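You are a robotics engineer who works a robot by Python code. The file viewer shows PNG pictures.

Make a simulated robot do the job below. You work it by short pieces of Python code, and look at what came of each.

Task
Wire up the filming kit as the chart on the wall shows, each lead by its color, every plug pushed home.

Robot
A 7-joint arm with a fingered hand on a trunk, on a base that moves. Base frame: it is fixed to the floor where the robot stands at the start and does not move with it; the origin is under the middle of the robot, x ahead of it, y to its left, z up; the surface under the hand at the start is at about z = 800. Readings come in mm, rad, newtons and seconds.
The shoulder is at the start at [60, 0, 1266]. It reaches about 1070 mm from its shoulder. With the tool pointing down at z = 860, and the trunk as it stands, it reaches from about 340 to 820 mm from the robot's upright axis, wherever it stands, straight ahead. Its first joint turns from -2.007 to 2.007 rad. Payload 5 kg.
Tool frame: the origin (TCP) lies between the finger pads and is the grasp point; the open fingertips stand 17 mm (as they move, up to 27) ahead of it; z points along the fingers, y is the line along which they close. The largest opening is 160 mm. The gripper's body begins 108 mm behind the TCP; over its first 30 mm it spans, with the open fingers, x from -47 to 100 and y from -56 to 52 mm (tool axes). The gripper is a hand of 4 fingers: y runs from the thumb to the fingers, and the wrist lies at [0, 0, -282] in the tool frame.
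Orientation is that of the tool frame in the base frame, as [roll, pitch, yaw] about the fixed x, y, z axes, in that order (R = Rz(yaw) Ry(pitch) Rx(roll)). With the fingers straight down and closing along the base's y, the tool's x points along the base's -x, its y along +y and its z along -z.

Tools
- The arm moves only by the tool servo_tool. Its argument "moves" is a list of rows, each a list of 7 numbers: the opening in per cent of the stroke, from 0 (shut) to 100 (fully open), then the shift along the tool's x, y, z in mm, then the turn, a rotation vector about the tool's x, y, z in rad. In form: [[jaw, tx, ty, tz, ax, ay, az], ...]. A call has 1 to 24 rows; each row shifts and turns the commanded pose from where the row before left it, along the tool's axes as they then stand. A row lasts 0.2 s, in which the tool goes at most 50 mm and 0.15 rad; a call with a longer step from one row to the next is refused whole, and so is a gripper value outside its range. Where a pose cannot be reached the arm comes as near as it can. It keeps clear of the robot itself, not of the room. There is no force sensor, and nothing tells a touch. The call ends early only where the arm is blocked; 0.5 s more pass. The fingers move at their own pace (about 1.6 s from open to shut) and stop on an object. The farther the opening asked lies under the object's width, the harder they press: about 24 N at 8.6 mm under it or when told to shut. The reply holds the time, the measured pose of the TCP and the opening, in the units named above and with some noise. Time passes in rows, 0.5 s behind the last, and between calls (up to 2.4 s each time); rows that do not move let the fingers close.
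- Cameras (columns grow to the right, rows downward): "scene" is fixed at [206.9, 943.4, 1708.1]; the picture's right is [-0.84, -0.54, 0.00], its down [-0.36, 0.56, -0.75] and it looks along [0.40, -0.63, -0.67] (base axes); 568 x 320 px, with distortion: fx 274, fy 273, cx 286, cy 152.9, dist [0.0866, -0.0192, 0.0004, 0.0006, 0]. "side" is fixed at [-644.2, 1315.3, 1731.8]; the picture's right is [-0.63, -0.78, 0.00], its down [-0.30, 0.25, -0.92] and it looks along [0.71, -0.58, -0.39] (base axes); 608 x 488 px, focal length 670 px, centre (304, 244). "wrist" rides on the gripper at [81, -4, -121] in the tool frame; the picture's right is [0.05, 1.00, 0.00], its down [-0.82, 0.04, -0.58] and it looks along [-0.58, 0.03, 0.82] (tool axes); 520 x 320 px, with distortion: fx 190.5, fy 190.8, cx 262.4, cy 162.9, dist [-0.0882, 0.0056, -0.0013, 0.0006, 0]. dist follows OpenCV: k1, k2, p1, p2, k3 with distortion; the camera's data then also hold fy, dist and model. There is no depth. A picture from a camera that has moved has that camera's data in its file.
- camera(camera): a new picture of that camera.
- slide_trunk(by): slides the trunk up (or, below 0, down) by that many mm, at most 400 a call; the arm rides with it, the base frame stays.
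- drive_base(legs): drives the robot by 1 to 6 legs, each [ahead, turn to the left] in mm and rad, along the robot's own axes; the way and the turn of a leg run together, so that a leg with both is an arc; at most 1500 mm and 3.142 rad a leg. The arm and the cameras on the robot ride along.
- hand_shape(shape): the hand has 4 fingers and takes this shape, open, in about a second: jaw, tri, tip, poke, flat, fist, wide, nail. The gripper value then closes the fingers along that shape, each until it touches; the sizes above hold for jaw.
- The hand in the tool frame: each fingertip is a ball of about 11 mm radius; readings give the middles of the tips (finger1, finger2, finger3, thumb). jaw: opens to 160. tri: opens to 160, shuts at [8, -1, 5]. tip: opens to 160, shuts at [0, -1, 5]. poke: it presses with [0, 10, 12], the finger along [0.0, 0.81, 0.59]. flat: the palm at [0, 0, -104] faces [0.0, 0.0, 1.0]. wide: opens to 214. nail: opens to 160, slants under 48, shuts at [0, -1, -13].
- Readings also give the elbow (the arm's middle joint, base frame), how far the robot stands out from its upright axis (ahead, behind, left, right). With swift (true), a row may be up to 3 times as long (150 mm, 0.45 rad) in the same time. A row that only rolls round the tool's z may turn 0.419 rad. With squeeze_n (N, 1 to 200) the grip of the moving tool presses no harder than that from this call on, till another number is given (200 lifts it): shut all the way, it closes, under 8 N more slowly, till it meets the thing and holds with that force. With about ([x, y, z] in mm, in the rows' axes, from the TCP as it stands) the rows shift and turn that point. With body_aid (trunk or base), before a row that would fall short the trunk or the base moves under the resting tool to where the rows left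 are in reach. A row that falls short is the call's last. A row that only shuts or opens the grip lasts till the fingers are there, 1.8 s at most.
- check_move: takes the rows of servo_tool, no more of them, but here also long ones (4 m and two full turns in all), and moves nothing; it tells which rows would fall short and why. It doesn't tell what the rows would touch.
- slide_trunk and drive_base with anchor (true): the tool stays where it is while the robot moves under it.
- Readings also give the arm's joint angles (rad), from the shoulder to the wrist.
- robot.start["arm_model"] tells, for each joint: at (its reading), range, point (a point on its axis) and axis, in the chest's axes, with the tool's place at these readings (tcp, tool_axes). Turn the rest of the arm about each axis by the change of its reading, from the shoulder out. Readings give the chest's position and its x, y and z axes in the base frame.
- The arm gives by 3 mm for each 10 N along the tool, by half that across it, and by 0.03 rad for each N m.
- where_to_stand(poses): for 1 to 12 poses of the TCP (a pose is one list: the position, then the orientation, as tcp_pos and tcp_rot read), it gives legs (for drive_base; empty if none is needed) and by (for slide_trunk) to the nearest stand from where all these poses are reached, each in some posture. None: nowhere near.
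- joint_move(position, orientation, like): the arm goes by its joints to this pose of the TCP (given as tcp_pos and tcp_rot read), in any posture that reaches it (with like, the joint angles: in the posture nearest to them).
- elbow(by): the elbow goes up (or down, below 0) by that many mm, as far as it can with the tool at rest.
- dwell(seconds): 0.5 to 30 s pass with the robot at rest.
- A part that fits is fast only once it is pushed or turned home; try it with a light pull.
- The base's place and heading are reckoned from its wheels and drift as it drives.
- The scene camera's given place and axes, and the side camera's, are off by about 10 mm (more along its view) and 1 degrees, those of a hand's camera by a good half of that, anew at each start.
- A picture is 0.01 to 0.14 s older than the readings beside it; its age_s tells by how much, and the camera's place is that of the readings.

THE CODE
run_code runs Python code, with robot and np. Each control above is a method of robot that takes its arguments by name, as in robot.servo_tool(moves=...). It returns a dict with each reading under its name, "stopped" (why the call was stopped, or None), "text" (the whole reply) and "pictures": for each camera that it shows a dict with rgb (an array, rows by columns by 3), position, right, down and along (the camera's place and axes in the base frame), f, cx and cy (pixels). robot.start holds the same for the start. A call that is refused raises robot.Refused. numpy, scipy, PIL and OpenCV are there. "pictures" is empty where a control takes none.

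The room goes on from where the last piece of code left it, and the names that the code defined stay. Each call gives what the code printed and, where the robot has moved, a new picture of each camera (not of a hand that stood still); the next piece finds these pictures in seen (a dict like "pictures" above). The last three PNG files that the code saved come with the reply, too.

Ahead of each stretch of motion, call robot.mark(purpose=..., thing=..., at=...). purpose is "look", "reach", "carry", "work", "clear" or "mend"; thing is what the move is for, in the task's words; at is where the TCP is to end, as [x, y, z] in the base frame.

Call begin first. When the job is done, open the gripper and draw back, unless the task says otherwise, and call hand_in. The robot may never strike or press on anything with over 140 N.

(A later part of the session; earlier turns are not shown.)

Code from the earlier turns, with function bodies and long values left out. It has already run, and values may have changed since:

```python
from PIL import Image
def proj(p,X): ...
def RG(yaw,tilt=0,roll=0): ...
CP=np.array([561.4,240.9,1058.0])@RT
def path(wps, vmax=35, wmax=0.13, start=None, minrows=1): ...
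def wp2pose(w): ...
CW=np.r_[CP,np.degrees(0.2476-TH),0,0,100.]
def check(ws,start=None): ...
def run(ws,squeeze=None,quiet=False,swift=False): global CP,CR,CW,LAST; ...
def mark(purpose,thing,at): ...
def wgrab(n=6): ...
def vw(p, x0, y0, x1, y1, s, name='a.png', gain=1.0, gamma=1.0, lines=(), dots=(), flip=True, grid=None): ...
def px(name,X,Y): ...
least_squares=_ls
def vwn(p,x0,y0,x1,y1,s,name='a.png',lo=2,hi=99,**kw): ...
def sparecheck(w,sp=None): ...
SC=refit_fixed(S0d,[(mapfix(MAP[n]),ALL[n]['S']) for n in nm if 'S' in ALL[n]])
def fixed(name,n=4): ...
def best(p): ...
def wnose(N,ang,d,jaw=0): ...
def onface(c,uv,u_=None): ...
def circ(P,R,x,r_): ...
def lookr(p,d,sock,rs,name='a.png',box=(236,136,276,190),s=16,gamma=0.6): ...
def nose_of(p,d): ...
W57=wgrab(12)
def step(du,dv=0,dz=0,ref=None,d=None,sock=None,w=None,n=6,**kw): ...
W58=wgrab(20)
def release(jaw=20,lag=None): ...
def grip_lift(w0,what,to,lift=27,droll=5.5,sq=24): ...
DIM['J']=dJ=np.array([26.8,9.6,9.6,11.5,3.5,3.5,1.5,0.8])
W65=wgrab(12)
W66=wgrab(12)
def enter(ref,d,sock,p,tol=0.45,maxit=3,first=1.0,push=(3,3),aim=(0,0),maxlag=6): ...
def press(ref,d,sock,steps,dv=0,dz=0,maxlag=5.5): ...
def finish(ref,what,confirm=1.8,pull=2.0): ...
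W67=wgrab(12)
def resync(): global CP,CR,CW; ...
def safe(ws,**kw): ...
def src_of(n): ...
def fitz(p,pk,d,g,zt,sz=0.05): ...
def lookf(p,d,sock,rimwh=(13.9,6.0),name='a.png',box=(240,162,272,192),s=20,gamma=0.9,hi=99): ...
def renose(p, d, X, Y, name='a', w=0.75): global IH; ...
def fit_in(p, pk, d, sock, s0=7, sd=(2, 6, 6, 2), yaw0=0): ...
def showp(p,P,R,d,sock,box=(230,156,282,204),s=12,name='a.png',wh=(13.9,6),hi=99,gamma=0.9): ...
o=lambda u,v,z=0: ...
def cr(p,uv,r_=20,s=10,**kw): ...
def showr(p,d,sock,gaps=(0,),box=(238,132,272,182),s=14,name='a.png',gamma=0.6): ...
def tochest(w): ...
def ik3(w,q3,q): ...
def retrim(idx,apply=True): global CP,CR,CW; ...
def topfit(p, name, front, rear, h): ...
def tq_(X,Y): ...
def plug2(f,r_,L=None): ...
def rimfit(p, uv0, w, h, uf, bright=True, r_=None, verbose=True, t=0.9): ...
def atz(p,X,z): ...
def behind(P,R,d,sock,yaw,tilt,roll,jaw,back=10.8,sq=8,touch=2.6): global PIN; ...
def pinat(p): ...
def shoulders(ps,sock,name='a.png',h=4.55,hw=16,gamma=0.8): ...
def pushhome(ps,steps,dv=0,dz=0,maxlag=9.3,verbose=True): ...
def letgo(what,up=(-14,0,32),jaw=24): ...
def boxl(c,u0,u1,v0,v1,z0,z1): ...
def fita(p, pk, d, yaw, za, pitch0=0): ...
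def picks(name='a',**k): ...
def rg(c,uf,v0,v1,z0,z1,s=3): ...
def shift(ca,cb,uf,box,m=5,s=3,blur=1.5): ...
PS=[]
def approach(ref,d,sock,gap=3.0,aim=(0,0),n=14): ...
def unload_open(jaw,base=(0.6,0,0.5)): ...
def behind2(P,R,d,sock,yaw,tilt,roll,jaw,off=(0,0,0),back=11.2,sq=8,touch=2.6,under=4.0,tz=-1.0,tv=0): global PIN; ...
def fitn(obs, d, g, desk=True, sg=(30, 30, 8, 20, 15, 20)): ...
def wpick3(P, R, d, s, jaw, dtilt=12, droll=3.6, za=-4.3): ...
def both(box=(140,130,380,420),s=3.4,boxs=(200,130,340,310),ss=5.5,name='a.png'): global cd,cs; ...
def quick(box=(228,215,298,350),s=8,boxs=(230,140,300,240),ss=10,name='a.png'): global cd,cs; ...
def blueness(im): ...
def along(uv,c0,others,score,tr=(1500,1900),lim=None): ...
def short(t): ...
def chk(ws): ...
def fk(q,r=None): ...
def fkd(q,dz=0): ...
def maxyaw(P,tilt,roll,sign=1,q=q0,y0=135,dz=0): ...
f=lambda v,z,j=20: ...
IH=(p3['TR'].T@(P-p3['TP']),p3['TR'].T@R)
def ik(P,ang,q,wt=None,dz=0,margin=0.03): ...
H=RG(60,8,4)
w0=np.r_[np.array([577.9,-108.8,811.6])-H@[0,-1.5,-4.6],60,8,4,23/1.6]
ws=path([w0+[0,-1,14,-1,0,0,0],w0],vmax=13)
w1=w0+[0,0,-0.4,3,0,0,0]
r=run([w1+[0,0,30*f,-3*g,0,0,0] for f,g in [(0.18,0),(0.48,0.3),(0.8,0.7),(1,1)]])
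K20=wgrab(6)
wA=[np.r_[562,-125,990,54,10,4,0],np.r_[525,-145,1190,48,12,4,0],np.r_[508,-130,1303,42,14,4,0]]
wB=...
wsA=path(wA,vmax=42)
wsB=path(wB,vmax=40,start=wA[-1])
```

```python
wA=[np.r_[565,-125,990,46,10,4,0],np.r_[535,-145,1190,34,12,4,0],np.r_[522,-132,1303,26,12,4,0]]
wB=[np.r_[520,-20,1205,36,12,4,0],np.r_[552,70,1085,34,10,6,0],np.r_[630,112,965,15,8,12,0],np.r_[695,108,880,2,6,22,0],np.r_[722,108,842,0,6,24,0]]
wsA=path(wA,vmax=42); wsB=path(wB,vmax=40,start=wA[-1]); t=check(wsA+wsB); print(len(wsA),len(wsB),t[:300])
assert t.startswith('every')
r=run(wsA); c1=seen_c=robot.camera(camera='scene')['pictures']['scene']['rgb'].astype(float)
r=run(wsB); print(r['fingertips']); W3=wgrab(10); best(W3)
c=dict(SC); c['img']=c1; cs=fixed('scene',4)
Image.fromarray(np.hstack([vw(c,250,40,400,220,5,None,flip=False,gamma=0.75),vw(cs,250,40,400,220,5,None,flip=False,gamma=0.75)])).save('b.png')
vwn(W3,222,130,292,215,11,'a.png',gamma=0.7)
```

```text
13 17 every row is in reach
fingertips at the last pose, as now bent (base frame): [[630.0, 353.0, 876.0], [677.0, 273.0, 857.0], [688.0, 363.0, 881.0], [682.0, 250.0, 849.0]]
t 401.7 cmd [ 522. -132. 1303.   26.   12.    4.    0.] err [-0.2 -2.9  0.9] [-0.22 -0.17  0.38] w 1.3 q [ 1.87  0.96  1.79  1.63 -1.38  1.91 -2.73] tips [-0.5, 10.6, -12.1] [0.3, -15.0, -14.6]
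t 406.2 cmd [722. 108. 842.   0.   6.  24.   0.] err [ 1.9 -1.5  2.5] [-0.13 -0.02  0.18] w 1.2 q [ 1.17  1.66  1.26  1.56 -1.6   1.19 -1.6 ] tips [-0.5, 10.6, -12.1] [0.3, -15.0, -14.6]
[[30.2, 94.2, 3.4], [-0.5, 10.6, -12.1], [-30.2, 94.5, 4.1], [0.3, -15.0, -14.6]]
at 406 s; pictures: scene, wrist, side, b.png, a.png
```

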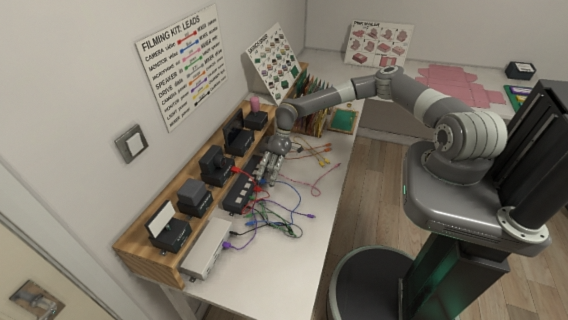

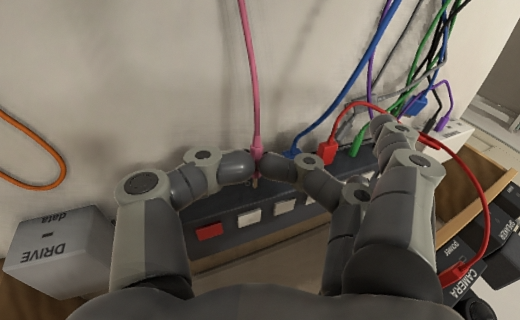

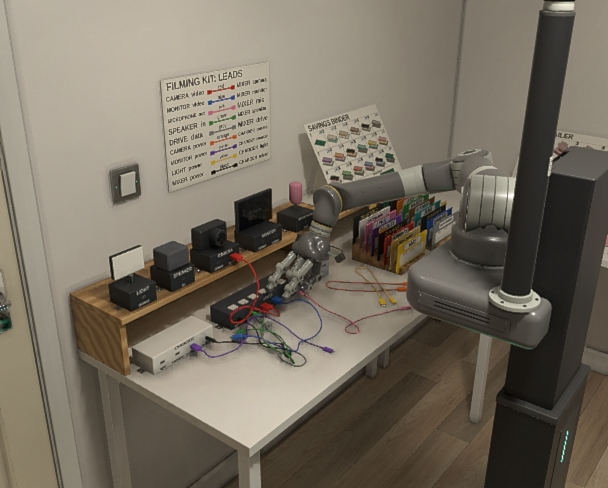

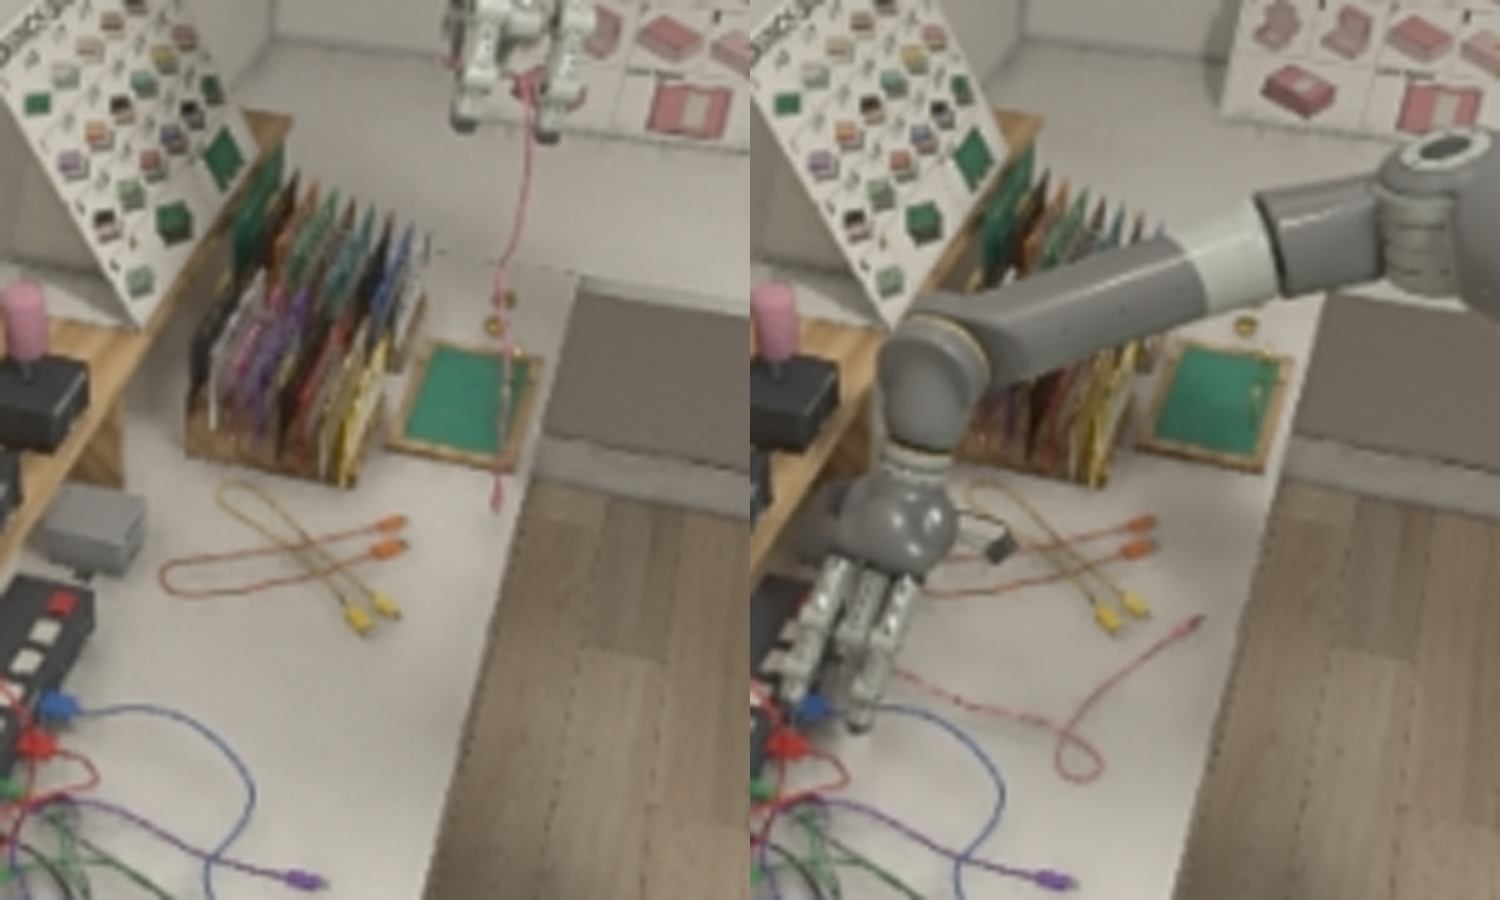

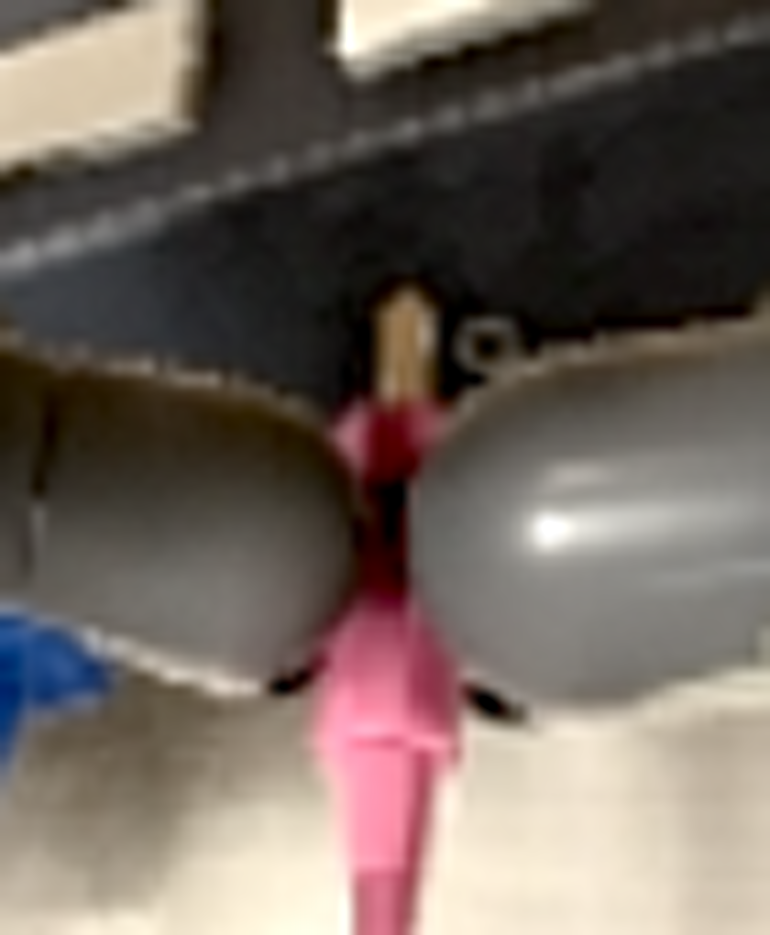

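```python
W3=wgrab(24); c=best(W3); d=dJ
vwn(W3,236,136,280,196,18,'a.png',gamma=0.7)
def fit_round(p,d,tip,sh_top,rear_top,za=-3.3,sz=0.5,pitch0=None):
    # tip: far end of the nose; sh_top/rear_top: topmost points of the shoulder and rear rims (picture pixels)
    global IH
    c=best(p); TP,TR=p['TP'],p['TR']
    def pose(y):
        ax=np.array([-np.cos(y[3])*np.cos(y[4]),np.sin(y[4]),np.sin(y[3])*np.cos(y[4])]); yy=np.array([0,1.,0]); yy-=ax*(ax@yy); yy/=np.linalg.norm(yy)
        return y[:3],np.stack([ax,yy,np.cross(ax,yy)],1)
    def f(y):
        P,R=pose(y); o=[((P-R[:,0]*P[0]/R[0,0])[2]-za)/sz,(y[3]-0.1)/0.25]
        for x,r_,uv in ((d[3]+d[6],d[4]/2-d[7],tip),(0,d[1]/2,sh_top),(-d[0],d[1]/2,rear_top)):
            q=proj(c,circ(TP+TR@P,TR@R,x,r_)); o+=[(q[:,1].max()-uv[1])/0.3,((q[:,0].max()+q[:,0].min())/2-uv[0])/0.25]
        return o
    o=least_squares(f,[-15,-2,-2,0.1,0]); IH=pose(o.x); print('shoulder',o.x[:3].round(1),'rel tilt %.1f yaw %.1f'%tuple(np.degrees(o.x[3:])),np.round(o.fun,1))
```

```text
at 406 s; pictures: a.png
```

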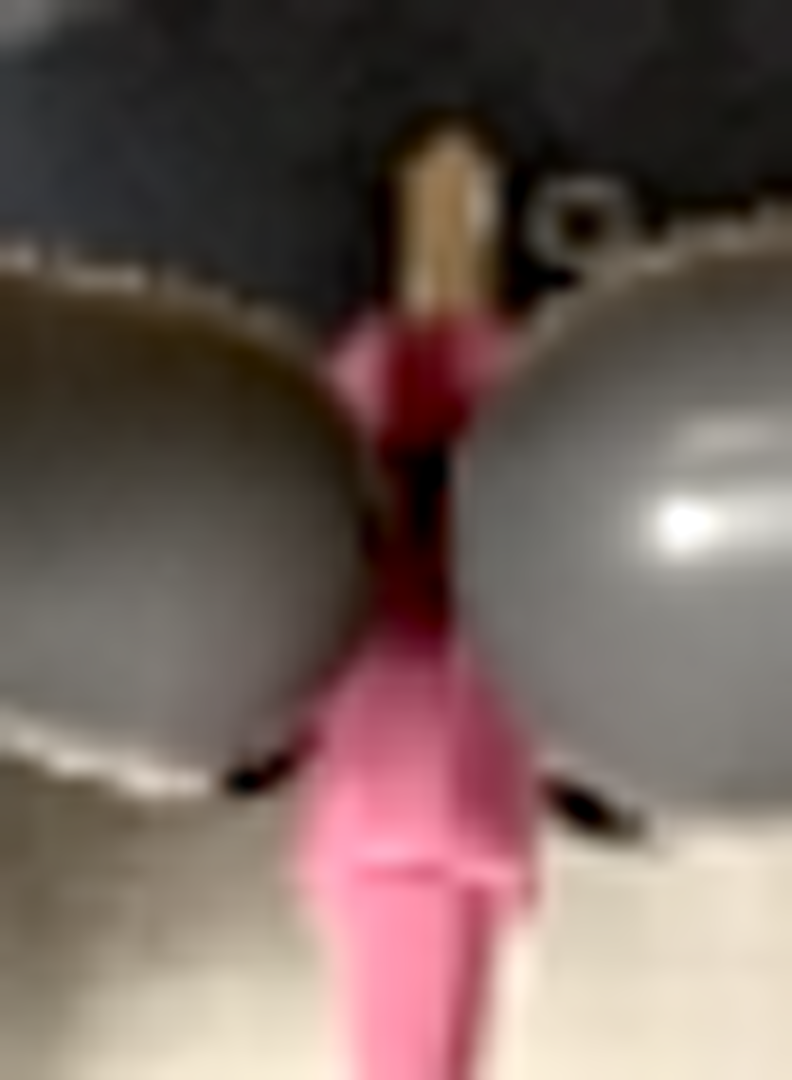

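```python
fit_round(W3,d,px('a',452,128),px('a',432,305),px('a',418,858))
sock=onface(c,px('a',580,220),774.8); print(sock, W3['TP']-W3['CP'])
lookr(W3,d,sock,2.7,box=(236,136,280,196),s=14)
w=wnose(sock+[13,0,0],[0,0,0],d); print('zero roll',w.round(1))
```

```text
shoulder [-15.5  -2.8  -5.5] rel tilt -7.7 yaw 0.5 [-0.1 -0.9  0.5  1.  -1.  -1.4  0.4  0.4]
[775.056 104.338 823.261] [ 0.967 -0.769  1.25 ]
model nose [750.5 100.8 851.4] ang [-5.  12.7 24.4]
zero roll [759.  107.3 819.9  -0.5  -7.7   0.    0. ]
at 406 s; pictures: a.png
```

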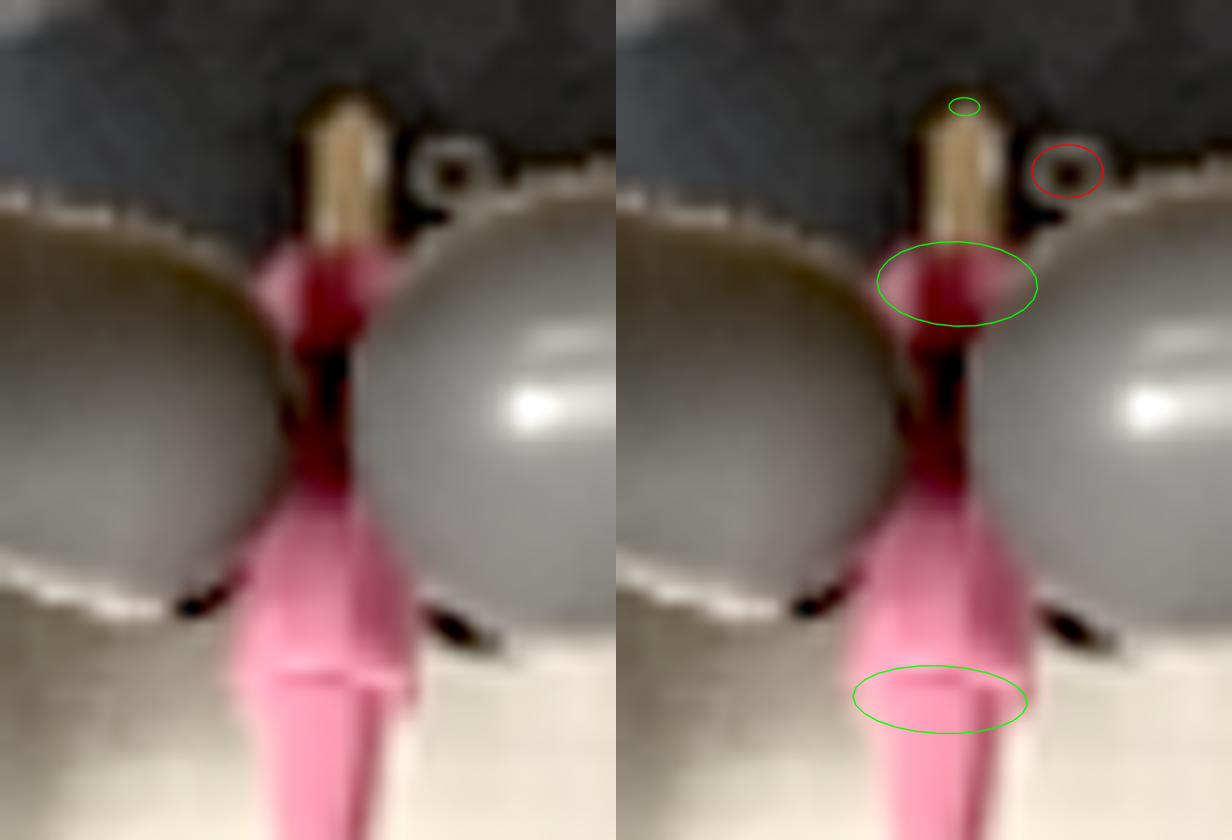

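```python
ref=W3; PS.clear()
wt=wnose(sock+[-6,0,0.3],[0,2.5,29],d)-np.r_[(W3['TP']-W3['CP'])*0.8,0,0,0,0]; print(wt.round(1),sparecheck(wt+[11,0,0,0,0,0,0]))
Pw,Rw,_=wp2pose(wt+[11,0,0,0,0,0,0]); print([(Pw+Rw@np.array(t)).round() for t in ([-47,45,-108],[-47,0,-138],[-35,0,-167],[0,-48,-25])])
mark('work','pink lead plug into MIXER mic',[755,108,822])
ws=path([wt+[-6,0,5,0,2,0,0],wt],vmax=12)
p1=step(0,ref=ref,d=d,sock=sock,w=ws,n=16)
lookr(p1,d,sock,2.7,box=(236,156,280,206),s=14)
```

```text
[739.3 109.1 819.8   0.8  -5.1  29.    0. ] [array([778.8, 195.5, 859.7]), array([718.7, 191.4, 864.8])]
[array([807.,  99., 932.]), array([810.,  45., 936.]), array([801.,  31., 963.]), array([753.,  55., 818.])]
lag [-0.53 -1.31  1.23] rot [-0.15 -0.32 -0.15] nose-sock [-7.33 -0.76  0.71] w 1.2 [-0.5, 10.6, -12.1] [0.3, -15.0, -14.6]
model nose [767.7 103.6 824. ] ang [-0.1  2.8 28.8]
at 408 s; pictures: scene, wrist, side, a.png
```

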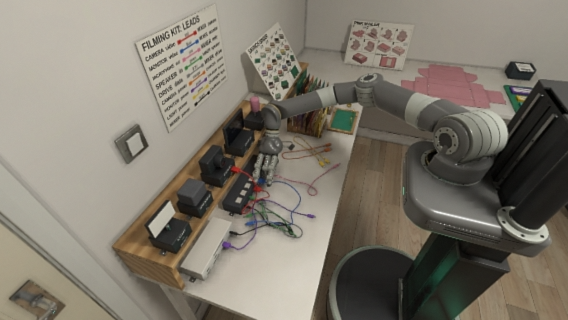

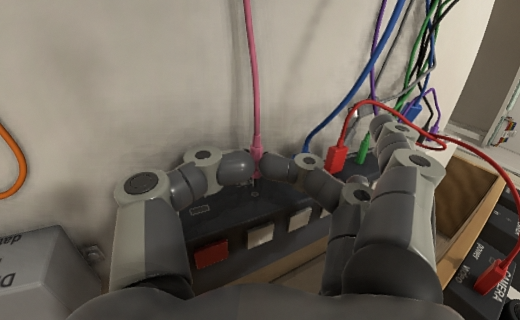

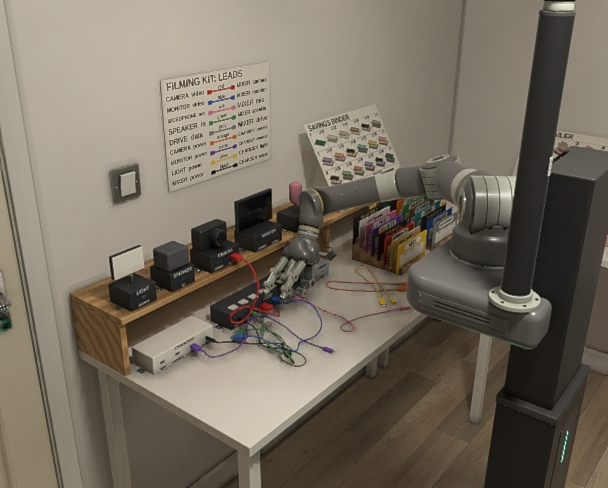

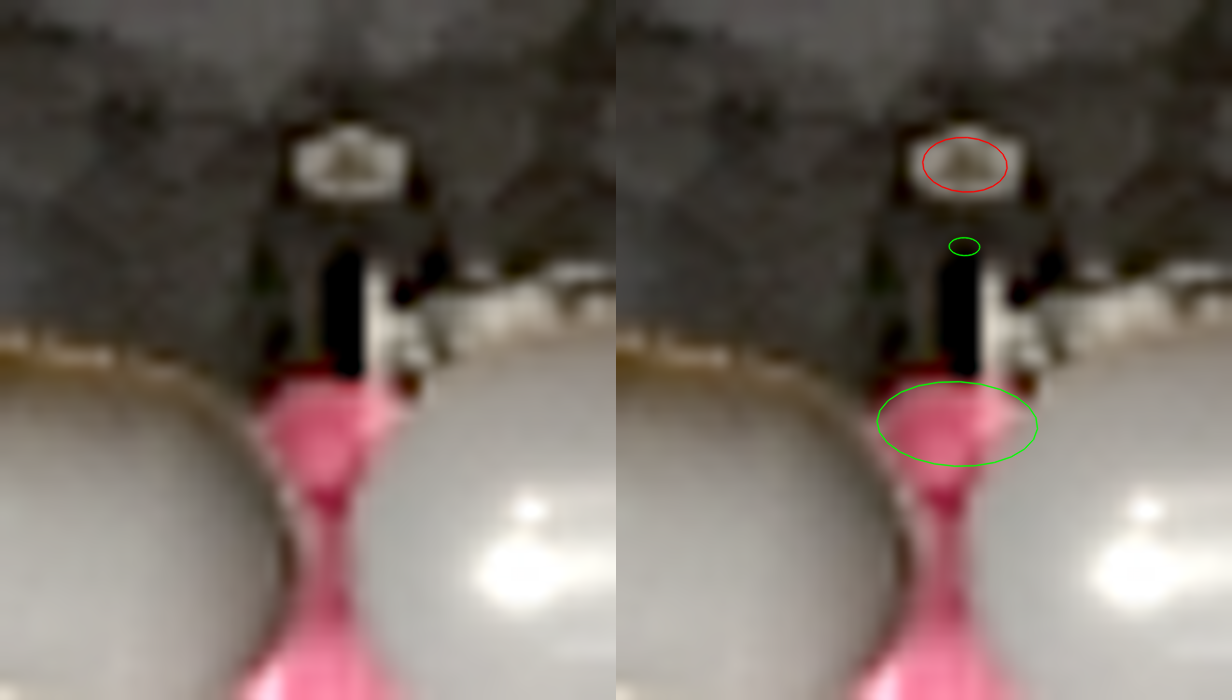

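```python
p2=step(0,ref=ref,d=d,sock=sock,w=[CW+[3.5,0.7,-0.6,0,0,0,0],CW+[6.6,0.7,-0.6,0,0,0,0]],n=12)
lookr(p2,d,sock,2.7,box=(236,156,280,206),s=14)
```

```text
lag [-1.03 -2.26  0.95] rot [-0.07 -0.19 -0.04] nose-sock [-1.22 -0.96 -0.25] w 1.1 [-0.5, 10.6, -12.1] [0.3, -15.0, -14.6]
model nose [773.8 103.4 823. ] ang [-0.   2.7 28.9]
at 408 s; pictures: scene, wrist, side, a.png
```

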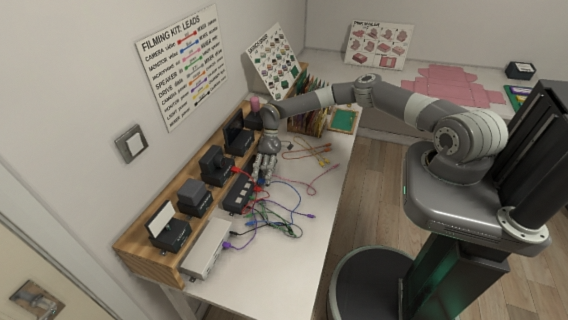

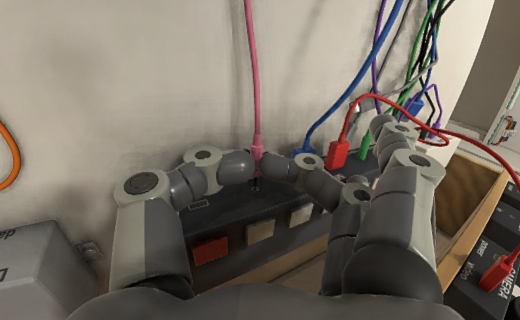

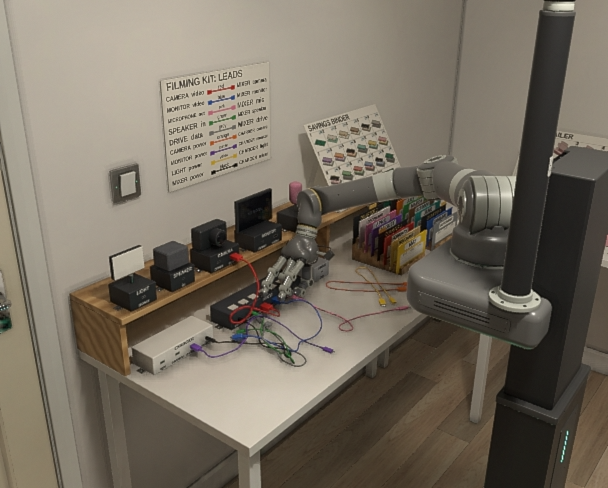

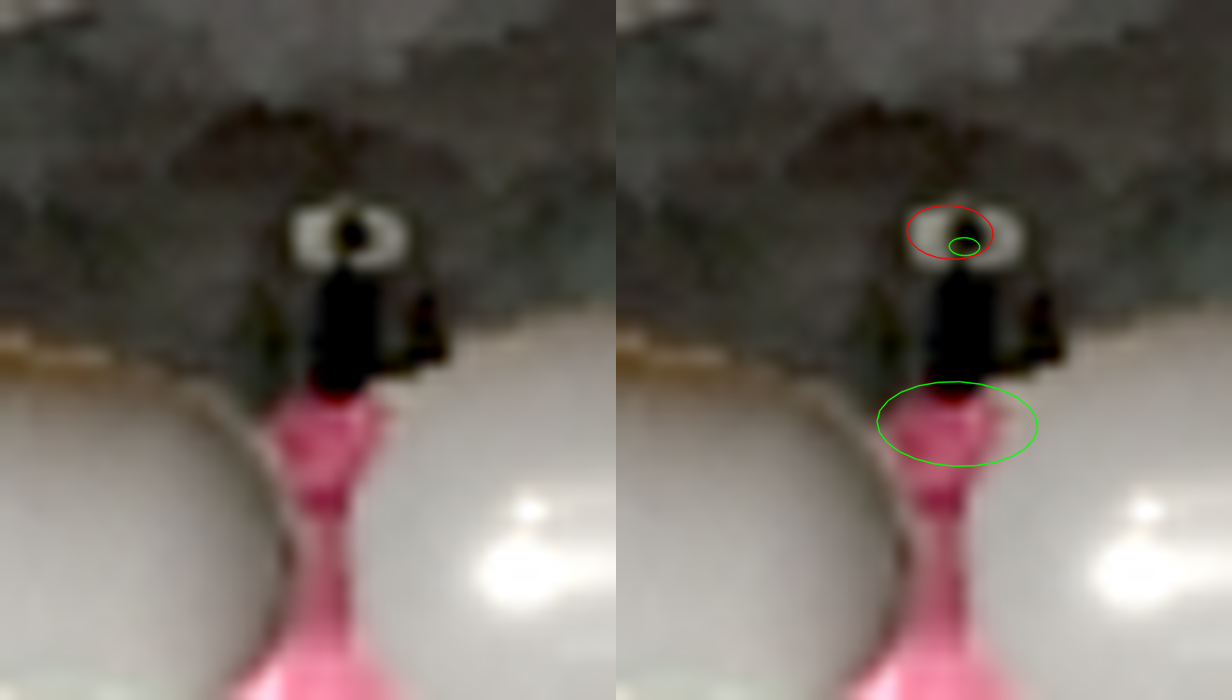

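```python
import inspect
print(p2['TP'],p2['CP'],nose_of(p2,d)-sock, IH)
lookr(p2,d,sock,2.7,box=(236,136,286,200),s=12)
vwn(p2,0,0,520,320,2,'b.png')
print([k for k in seen])
```

```text
[744.861 107.561 820.147] [745.895 109.822 819.199] [-1.22  -0.96  -0.249] (array([-15.515,  -2.781,  -5.45 ]), array([[-0.991,  0.009,  0.134],
       [ 0.009,  1.   ,  0.   ],
       [-0.134,  0.001, -0.991]]))
model nose [773.8 103.4 823. ] ang [-0.   2.7 28.9]
['scene', 'wrist', 'side']
at 408 s; pictures: a.png, b.png
```

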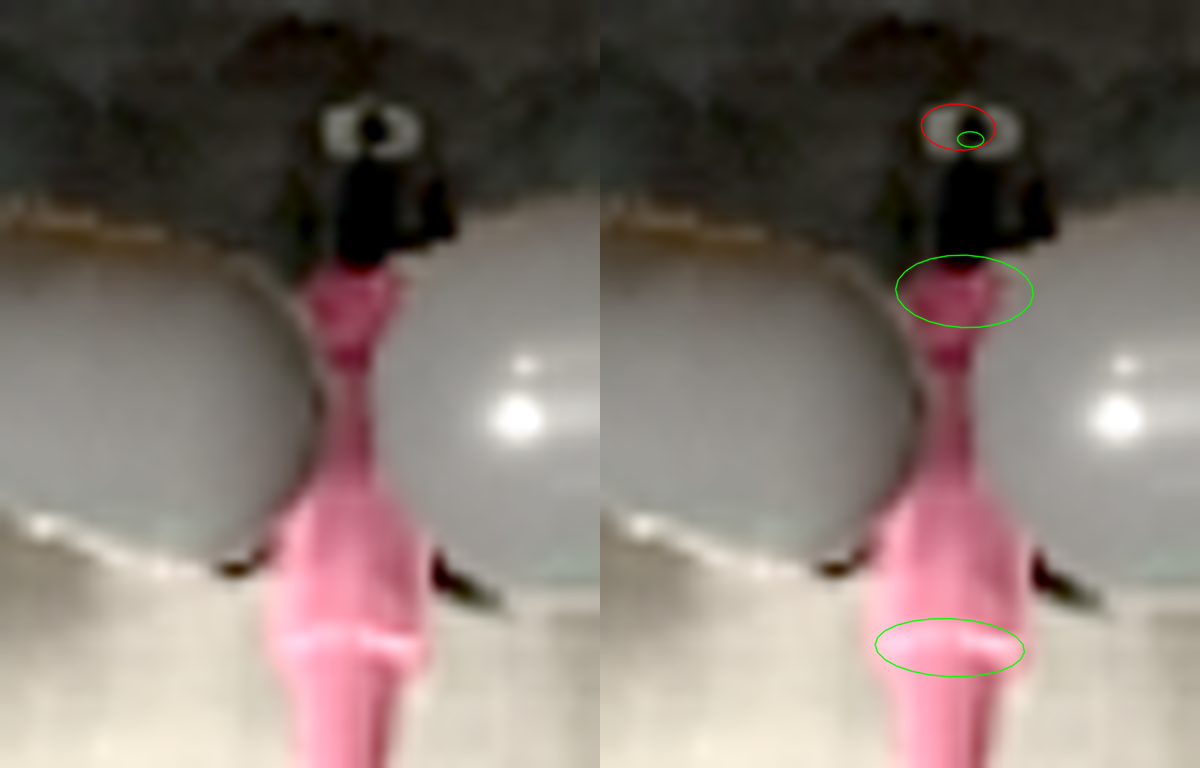

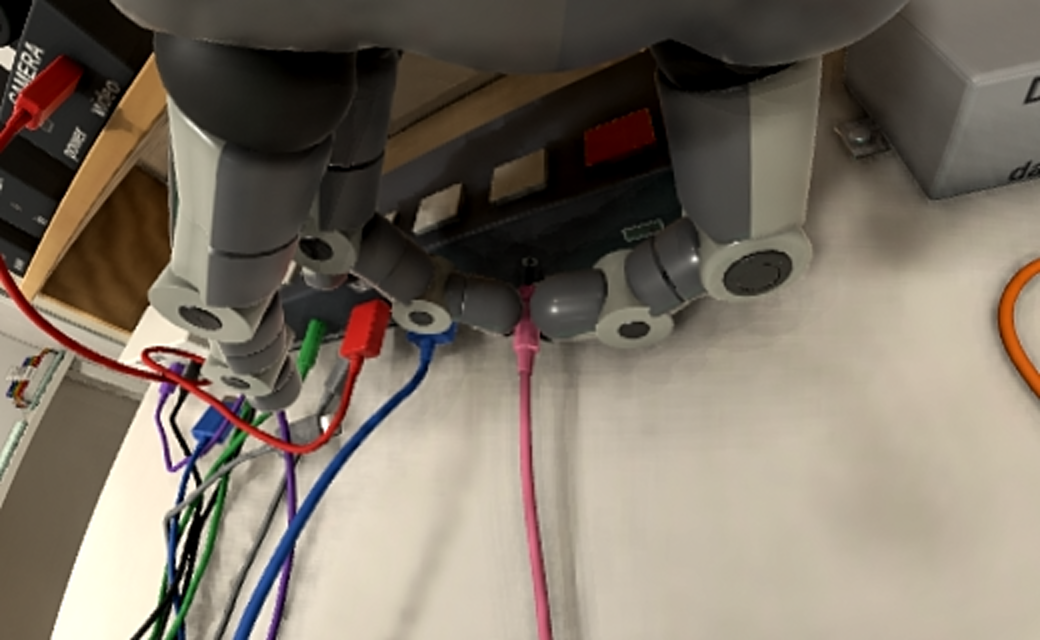

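```python
mark('work','pink plug into MIXER mic',CP+[7,0,0])
o=press(ref,d,sock,[3,3.5],maxlag=3.8)
p=o[-1]
lookr(p,d,sock,2.7,box=(236,136,286,200),s=12)
```

```text
lag [-0.19 -2.12  0.89] rot [-0.05 -0.25 -0.03] nose-sock [ 2.62 -0.82 -0.27] w 1.1 [0.2, 9.8, -10.7] [0.3, -15.0, -14.6]
lag [-1.02 -1.5   1.14] rot [-0.06 -0.43 -0.22] nose-sock [ 5.27 -0.29  0.06] w 1.1 [0.2, 9.8, -10.7] [0.3, -15.0, -14.6]
model nose [780.3 104.  823.3] ang [-0.2  2.9 28.9]
at 410 s; pictures: scene, wrist, side, a.png
```

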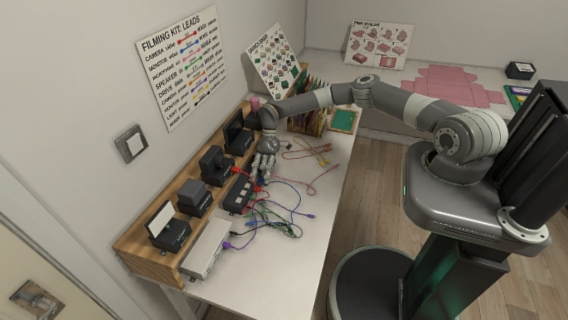

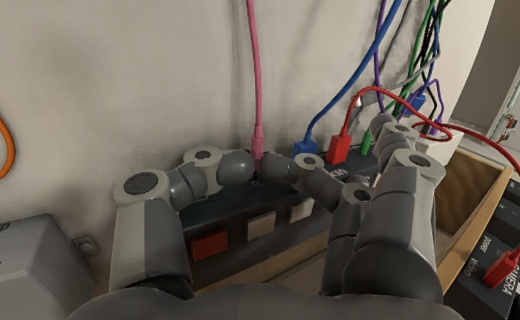

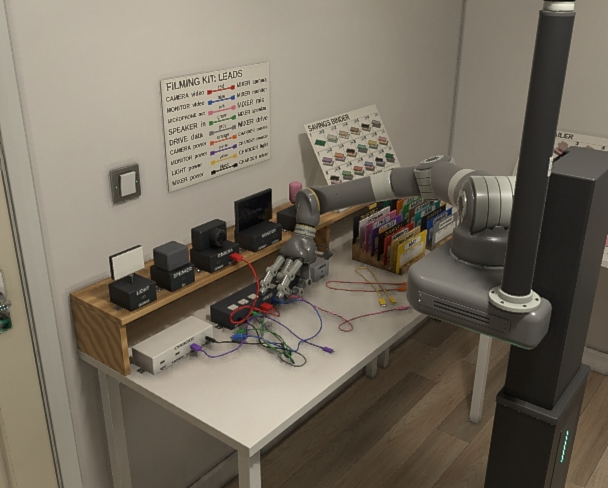

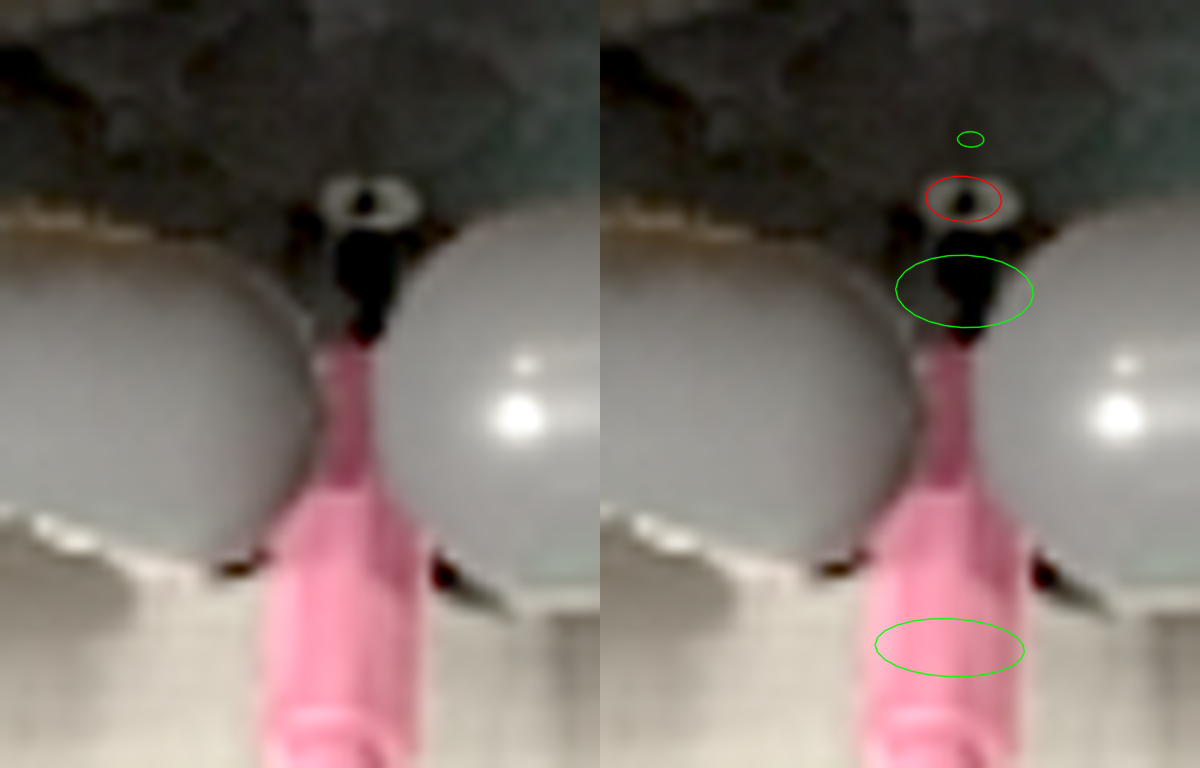

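```python
ims=[vwn(q_,240,130,276,190,14,None,gamma=0.6) for q_ in (p2,o[0],o[1])]
Image.fromarray(np.hstack(ims)).save('a.png')
for q_ in (p2,o[0],o[1]): print(q_['TP'].round(2),q_['tcp'].round(2),q_['CP'].round(2),q_['tips'][1],q_['tips'][3])
```

```text
[744.86 107.56 820.15] [745.1  109.11 821.  ] [745.9  109.82 819.2 ] [ -0.5  10.6 -12.1] [  0.3 -15.  -14.6]
[748.7  107.7  820.09] [749.69 108.13 820.7 ] [748.9  109.82 819.2 ] [  0.2   9.8 -10.7] [  0.3 -15.  -14.6]
[751.38 108.33 820.34] [752.08 109.12 821.3 ] [752.4  109.82 819.2 ] [  0.2   9.8 -10.7] [  0.3 -15.  -14.6]
at 410 s; pictures: a.png
```

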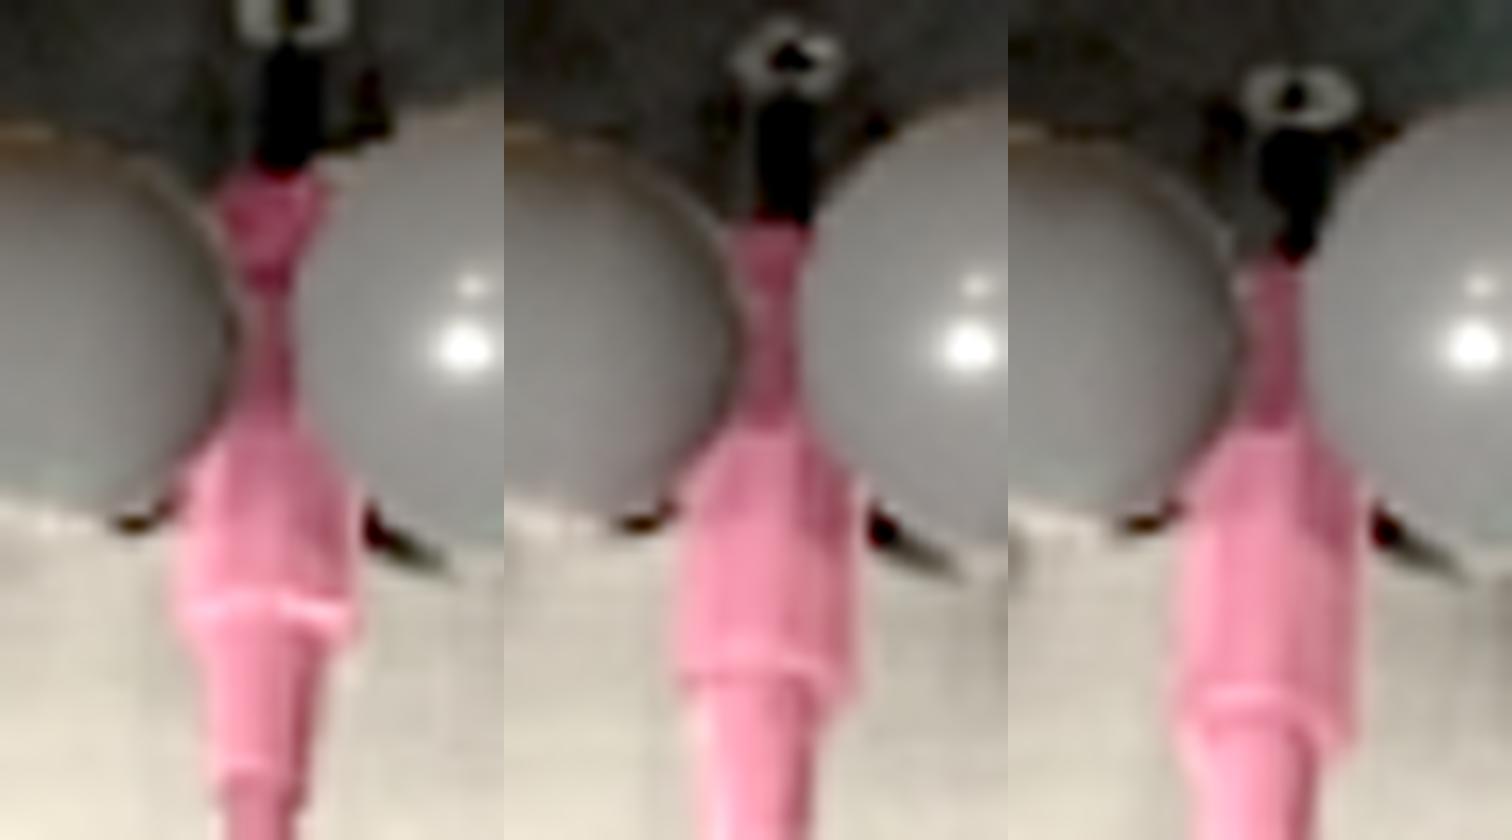

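```python
idx=[i for i,q_ in enumerate(PS) if 'TP' in q_ and abs(q_['TP'][1]-249)<12 and q_['TP'][0]>720 and q_['TP'][2]<850]
for i in idx: print(i,PS[i]['TP'].round(1),(PS[i]['TP']-PS[i]['CP']).round(1),PS[i]['CW'][3:].round(1))
ims=[vwn(PS[i],240,125,276,185,8,None,gamma=0.6) for i in idx[:10]]
while len(ims)%5: ims.append(ims[0]*0)
Image.fromarray(np.vstack([np.hstack(ims[k:k+5]) for k in range(0,len(ims),5)])).save('a.png')
```

```text
Traceback (most recent call last):
  File "code343", line 5, in <module>
    Image.fromarray(np.vstack([np.hstack(ims[k:k+5]) for k in range(0,len(ims),5)])).save('a.png')
                    ~~~~~~~~~^^^^^^^^^^^^^^^^^^^^^^^^^^^^^^^^^^^^^^^^^^^^^^^^^^^^^^
ValueError: need at least one array to concatenate
at 410 s; pictures: none, as the robot has not moved
```

```python
print(len(PS))
found=[]
def scan(name,x,dep=0):
    if isinstance(x,dict) and 'img' in x and 'CP' in x:
        found.append((name,x))
    elif isinstance(x,(list,tuple)) and dep<2:
        for i,y in enumerate(x): scan(f'{name}[{i}]',y,dep+1)
for k_,v_ in list(globals().items()):
    if k_ not in('found',): scan(k_,v_)
ids=set()
for n_,x in found:
    if id(x) in ids: continue
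    ids.add(id(x))
    if x['CP'][0]>700 and x['CP'][2]<860: print(n_,x['CP'].round(1),x['CW'][3:].round(0))
```

```text
4
o[0] [748.9 109.8 819.2] [ 1. -5. 29.  0.]
o[1] [752.4 109.8 819.2] [ 1. -5. 29.  0.]
W1 [712. 149. 852.] [6. 4. 4. 0.]
W2 [726.6 151.3 825.5] [ 6. 11. 12.  0.]
o_[0] [740.4 420.9 815.7] [ 7. 12. 14.  0.]
o_[1] [743.4 420.9 815.7] [ 7. 12. 14.  0.]
o_[2] [746.4 420.9 815.7] [ 7. 12. 14.  0.]
c2 [735.9 300.6 825.5] [-2. 13. 23.  0.]
W3 [722. 108. 842.] [ 0.  6. 24.  0.]
W18 [727.3  60.6 825.4] [ 0. 24.  6.  0.]
W19 [727.3  60.6 825.4] [ 0. 24.  6.  2.]
W20 [727.3  60.6 825.4] [ 0. 24.  6.  2.]
W20b [727.3  60.6 825.4] [ 0. 24.  6.  2.]
c20 [727.3  60.6 825.4] [ 0. 24.  6.  2.]
W21 [729.2  58.8 825.9] [ 4. 24.  8.  2.]
c21 [729.2  58.8 825.9] [ 4. 24.  8.  2.]
W22 [751.2  59.4 825. ] [ 4. 24.  8.  2.]
c22 [751.2  59.4 825. ] [ 4. 24.  8.  2.]
W23 [758.7  58.7 824.5] [ 4. 24.  8.  2.]
c23 [758.7  58.7 824.5] [ 4. 24.  8.  2.]
W24 [731.7  62.  806.5] [ 0. 27.  8. 14.]
c24 [731.7  62.  806.5] [ 0. 27.  8. 14.]
W25 [742.7  57.9 804.8] [ 2. 27.  7. 14.]
W26 [742.7  57.9 804.8] [ 2. 27.  7.  0.]
W27 [730.   58.9 825.8] [12. 27.  7.  0.]
c27 [730.   58.9 825.8] [12. 27.  7.  0.]
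W28 [749.   51.1 805.1] [ 6. 25.  6. 19.]
W29 [749.5  60.6 804. ] [ 6. 25.  6. 12.]
W30 [749.5  60.6 804. ] [ 6. 25.  6.  0.]
W31 [735.7  59.4 825. ] [ 3. 25.  6.  0.]
c31 [735.7  59.4 825. ] [ 3. 25.  6.  0.]
W32 [751.1  57.7 823.7] [ 5. 26. 11.  0.]
c32 [751.1  57.7 823.7] [ 5. 26. 11.  0.]
W33 [760.1  58.2 822.6] [ 5. 24. 11.  0.]
c33 [760.1  58.2 822.6] [ 5. 24. 11.  0.]
W34 [760.1  58.2 825.1] [ 5. 24. 11.  0.]
W35 [760.1  58.2 826.4] [ 5. 24. 11.  0.]
W36 [765.1  58.2 826.4] [ 5. 24. 11.  0.]
c [722. 108. 842.] [ 0.  6. 24.  0.]
c36 [765.1  58.2 826.4] [ 5. 24. 11.  0.]
W37 [761.7  56.5 825.2] [ 2. 23.  5.  0.]
c37 [761.7  56.5 825.2] [ 2. 23.  5.  0.]
c30 [749.5  60.6 804. ] [ 6. 25.  6.  0.]
W38 [747.7  56.5 830.2] [ 4. 23. 11.  0.]
c38 [747.7  56.5 830.2] [ 4. 23. 11.  0.]
W44 [735.9 300.6 825.5] [-2. 13. 23.  0.]
W45 [747.7 298.4 825.8] [-1. 13. 23.  0.]
W46 [754.7 298.8 825.8] [-1. 13. 23.  0.]
c46 [754.7 298.8 825.8] [-1. 13. 23.  0.]
W46b [754.7 298.8 825.8] [-1. 13. 23.  0.]
W47 [753.7 298.3 824.1] [-1. 13. 23.  0.]
c47 [753.7 298.3 824.1] [-1. 13. 23.  0.]
W48 [763.2 298.  824.5] [-1. 13. 23.  0.]
c48 [763.2 298.  824.5] [-1. 13. 23.  0.]
W48b [763.2 298.  824.5] [-1. 13. 23.  0.]
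W49 [758.6 297.5 825.3] [-1. 13. 23.  0.]
c49 [758.6 297.5 825.3] [-1. 13. 23.  0.]
W50 [761.6 297.5 827. ] [-3.  9. 23.  0.]
c50 [761.6 297.5 827. ] [-3.  9. 23.  0.]
W50b [761.6 297.5 827. ] [-3.  9. 23.  0.]
W51 [758.1 297.4 825. ] [-3.  9. 23.  0.]
c51 [758.1 297.4 825. ] [-3.  9. 23.  0.]
W52 [756.1 297.4 825. ] [-3.  9. 23.  0.]
c52 [756.1 297.4 825. ] [-3.  9. 23.  0.]
obs[1][0] [735.9 300.6 825.5] [-2. 13. 23.  0.]
obs[2][0] [747.7 298.4 825.8] [-1. 13. 23.  0.]
obs[3][0] [753.7 298.3 824.1] [-1. 13. 23.  0.]
obs[4][0] [761.6 297.5 827. ] [-3.  9. 23.  0.]
W56 [738.  422.6 824.3] [-1. 11. 24.  0.]
W57 [748.  421.  825.1] [-2. 10. 24.  0.]
PS[0] [739.3 109.1 819.8] [ 1. -5. 29.  0.]
PS[1] [745.9 109.8 819.2] [ 1. -5. 29.  0.]
W58 [765.5 420.7 824.7] [-2. 10. 24.  0.]
W59 [731.1 301.3 831.2] [ 7. 12. 14. 12.]
W60 [735.4 301.3 814.2] [ 7. 12. 14.  0.]
W61 [736.9 299.8 817.2] [ 7. 12. 14.  0.]
W62 [742.1 299.1 817.6] [ 7. 12. 14. 12.]
W65 [727.4 250.8 825.9] [-0.  9. 25.  0.]
W66 [736.8 251.7 825.8] [-0.  9. 25.  0.]
W67 [754.1 249.6 825.8] [-0.  9. 25. 12.]
W78 [737.3 463.1 822.6] [11. 12.  5.  0.]
c78 [737.3 463.1 822.6] [11. 12.  5.  0.]
p3 [741.8 153.6 822.6] [ 6. 11. 11.  0.]
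p4 [742.1 153.5 826.2] [5. 5. 8. 0.]
p5 [745.1 153.5 825.9] [5. 5. 8. 0.]
p6 [747.1 154.  825.9] [5. 5. 8. 0.]
p6b [751.2 469.5 821.5] [11. 12.  5.  0.]
p7 [742.4 153.  826.1] [ 5.  5.  8. 18.]
p8 [730.2 156.  820.7] [ 4.  9. 11.  0.]
p9 [732.8 156.7 820.8] [ 4.  9. 11. 15.]
p14 [733.1 468.  818.4] [ 6. 10.  3.  0.]
p15 [736.6 468.8 818.4] [ 6. 10.  3.  0.]
p16 [739.8 468.8 821. ] [ 6. 10.  3.  0.]
p17 [735.5 470.8 822.4] [ 6. 10.  3.  0.]
p18 [738.7 469.5 821.5] [ 6. 10.  3.  0.]
ps[1] [736.2 156.7 821.1] [ 4.  9. 11.  0.]
ps[2] [740.7 156.7 821.1] [ 4.  9. 11.  0.]
ps[3] [742.7 156.7 821.1] [ 4.  9. 11.  0.]
p19 [741.5 469.5 821.5] [ 6. 10.  3.  0.]
p20 [744.7 471.9 822.7] [ 6. 10.  3.  0.]
p21 [751.7 471.9 822.7] [ 6. 10.  3.  0.]
W79 [727.7 468.6 856.2] [ 6. 10.  3. 14.]
c79 [727.7 468.6 856.2] [ 6. 10.  3. 14.]
W87 [728.3 198.5 822.3] [ 7. 15. 12.  0.]
c87 [728.3 198.5 822.3] [ 7. 15. 12.  0.]
W88 [719.1 202.8 854.3] [ 4. 10. 12. 15.]
K13 [701.8 152.  804.8] [ 6. 11. 12. 18.]
K14 [704.6 150.3 803.5] [ 6. 11. 12. 12.]
K15 [719.7 539.5 832.8] [10. 12.  6. 12.]
K16 [716.8 536.5 802.7] [12. 12.  5. 12.]
K17 [716.8 536.5 829.7] [12. 12.  8.  0.]
at 410 s; pictures: none, as the robot has not moved
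```

```python
L=[W65,W66,W67,W57,W58,PS[0],p2,o[0]]
ims=[vwn(q_,240,112,276,172,10,None,gamma=0.6) for q_ in L]
Image.fromarray(np.vstack([np.hstack(ims[k:k+4]) for k in range(0,len(ims),4)])).save('a.png')
```

```text
at 410 s; pictures: a.png
```

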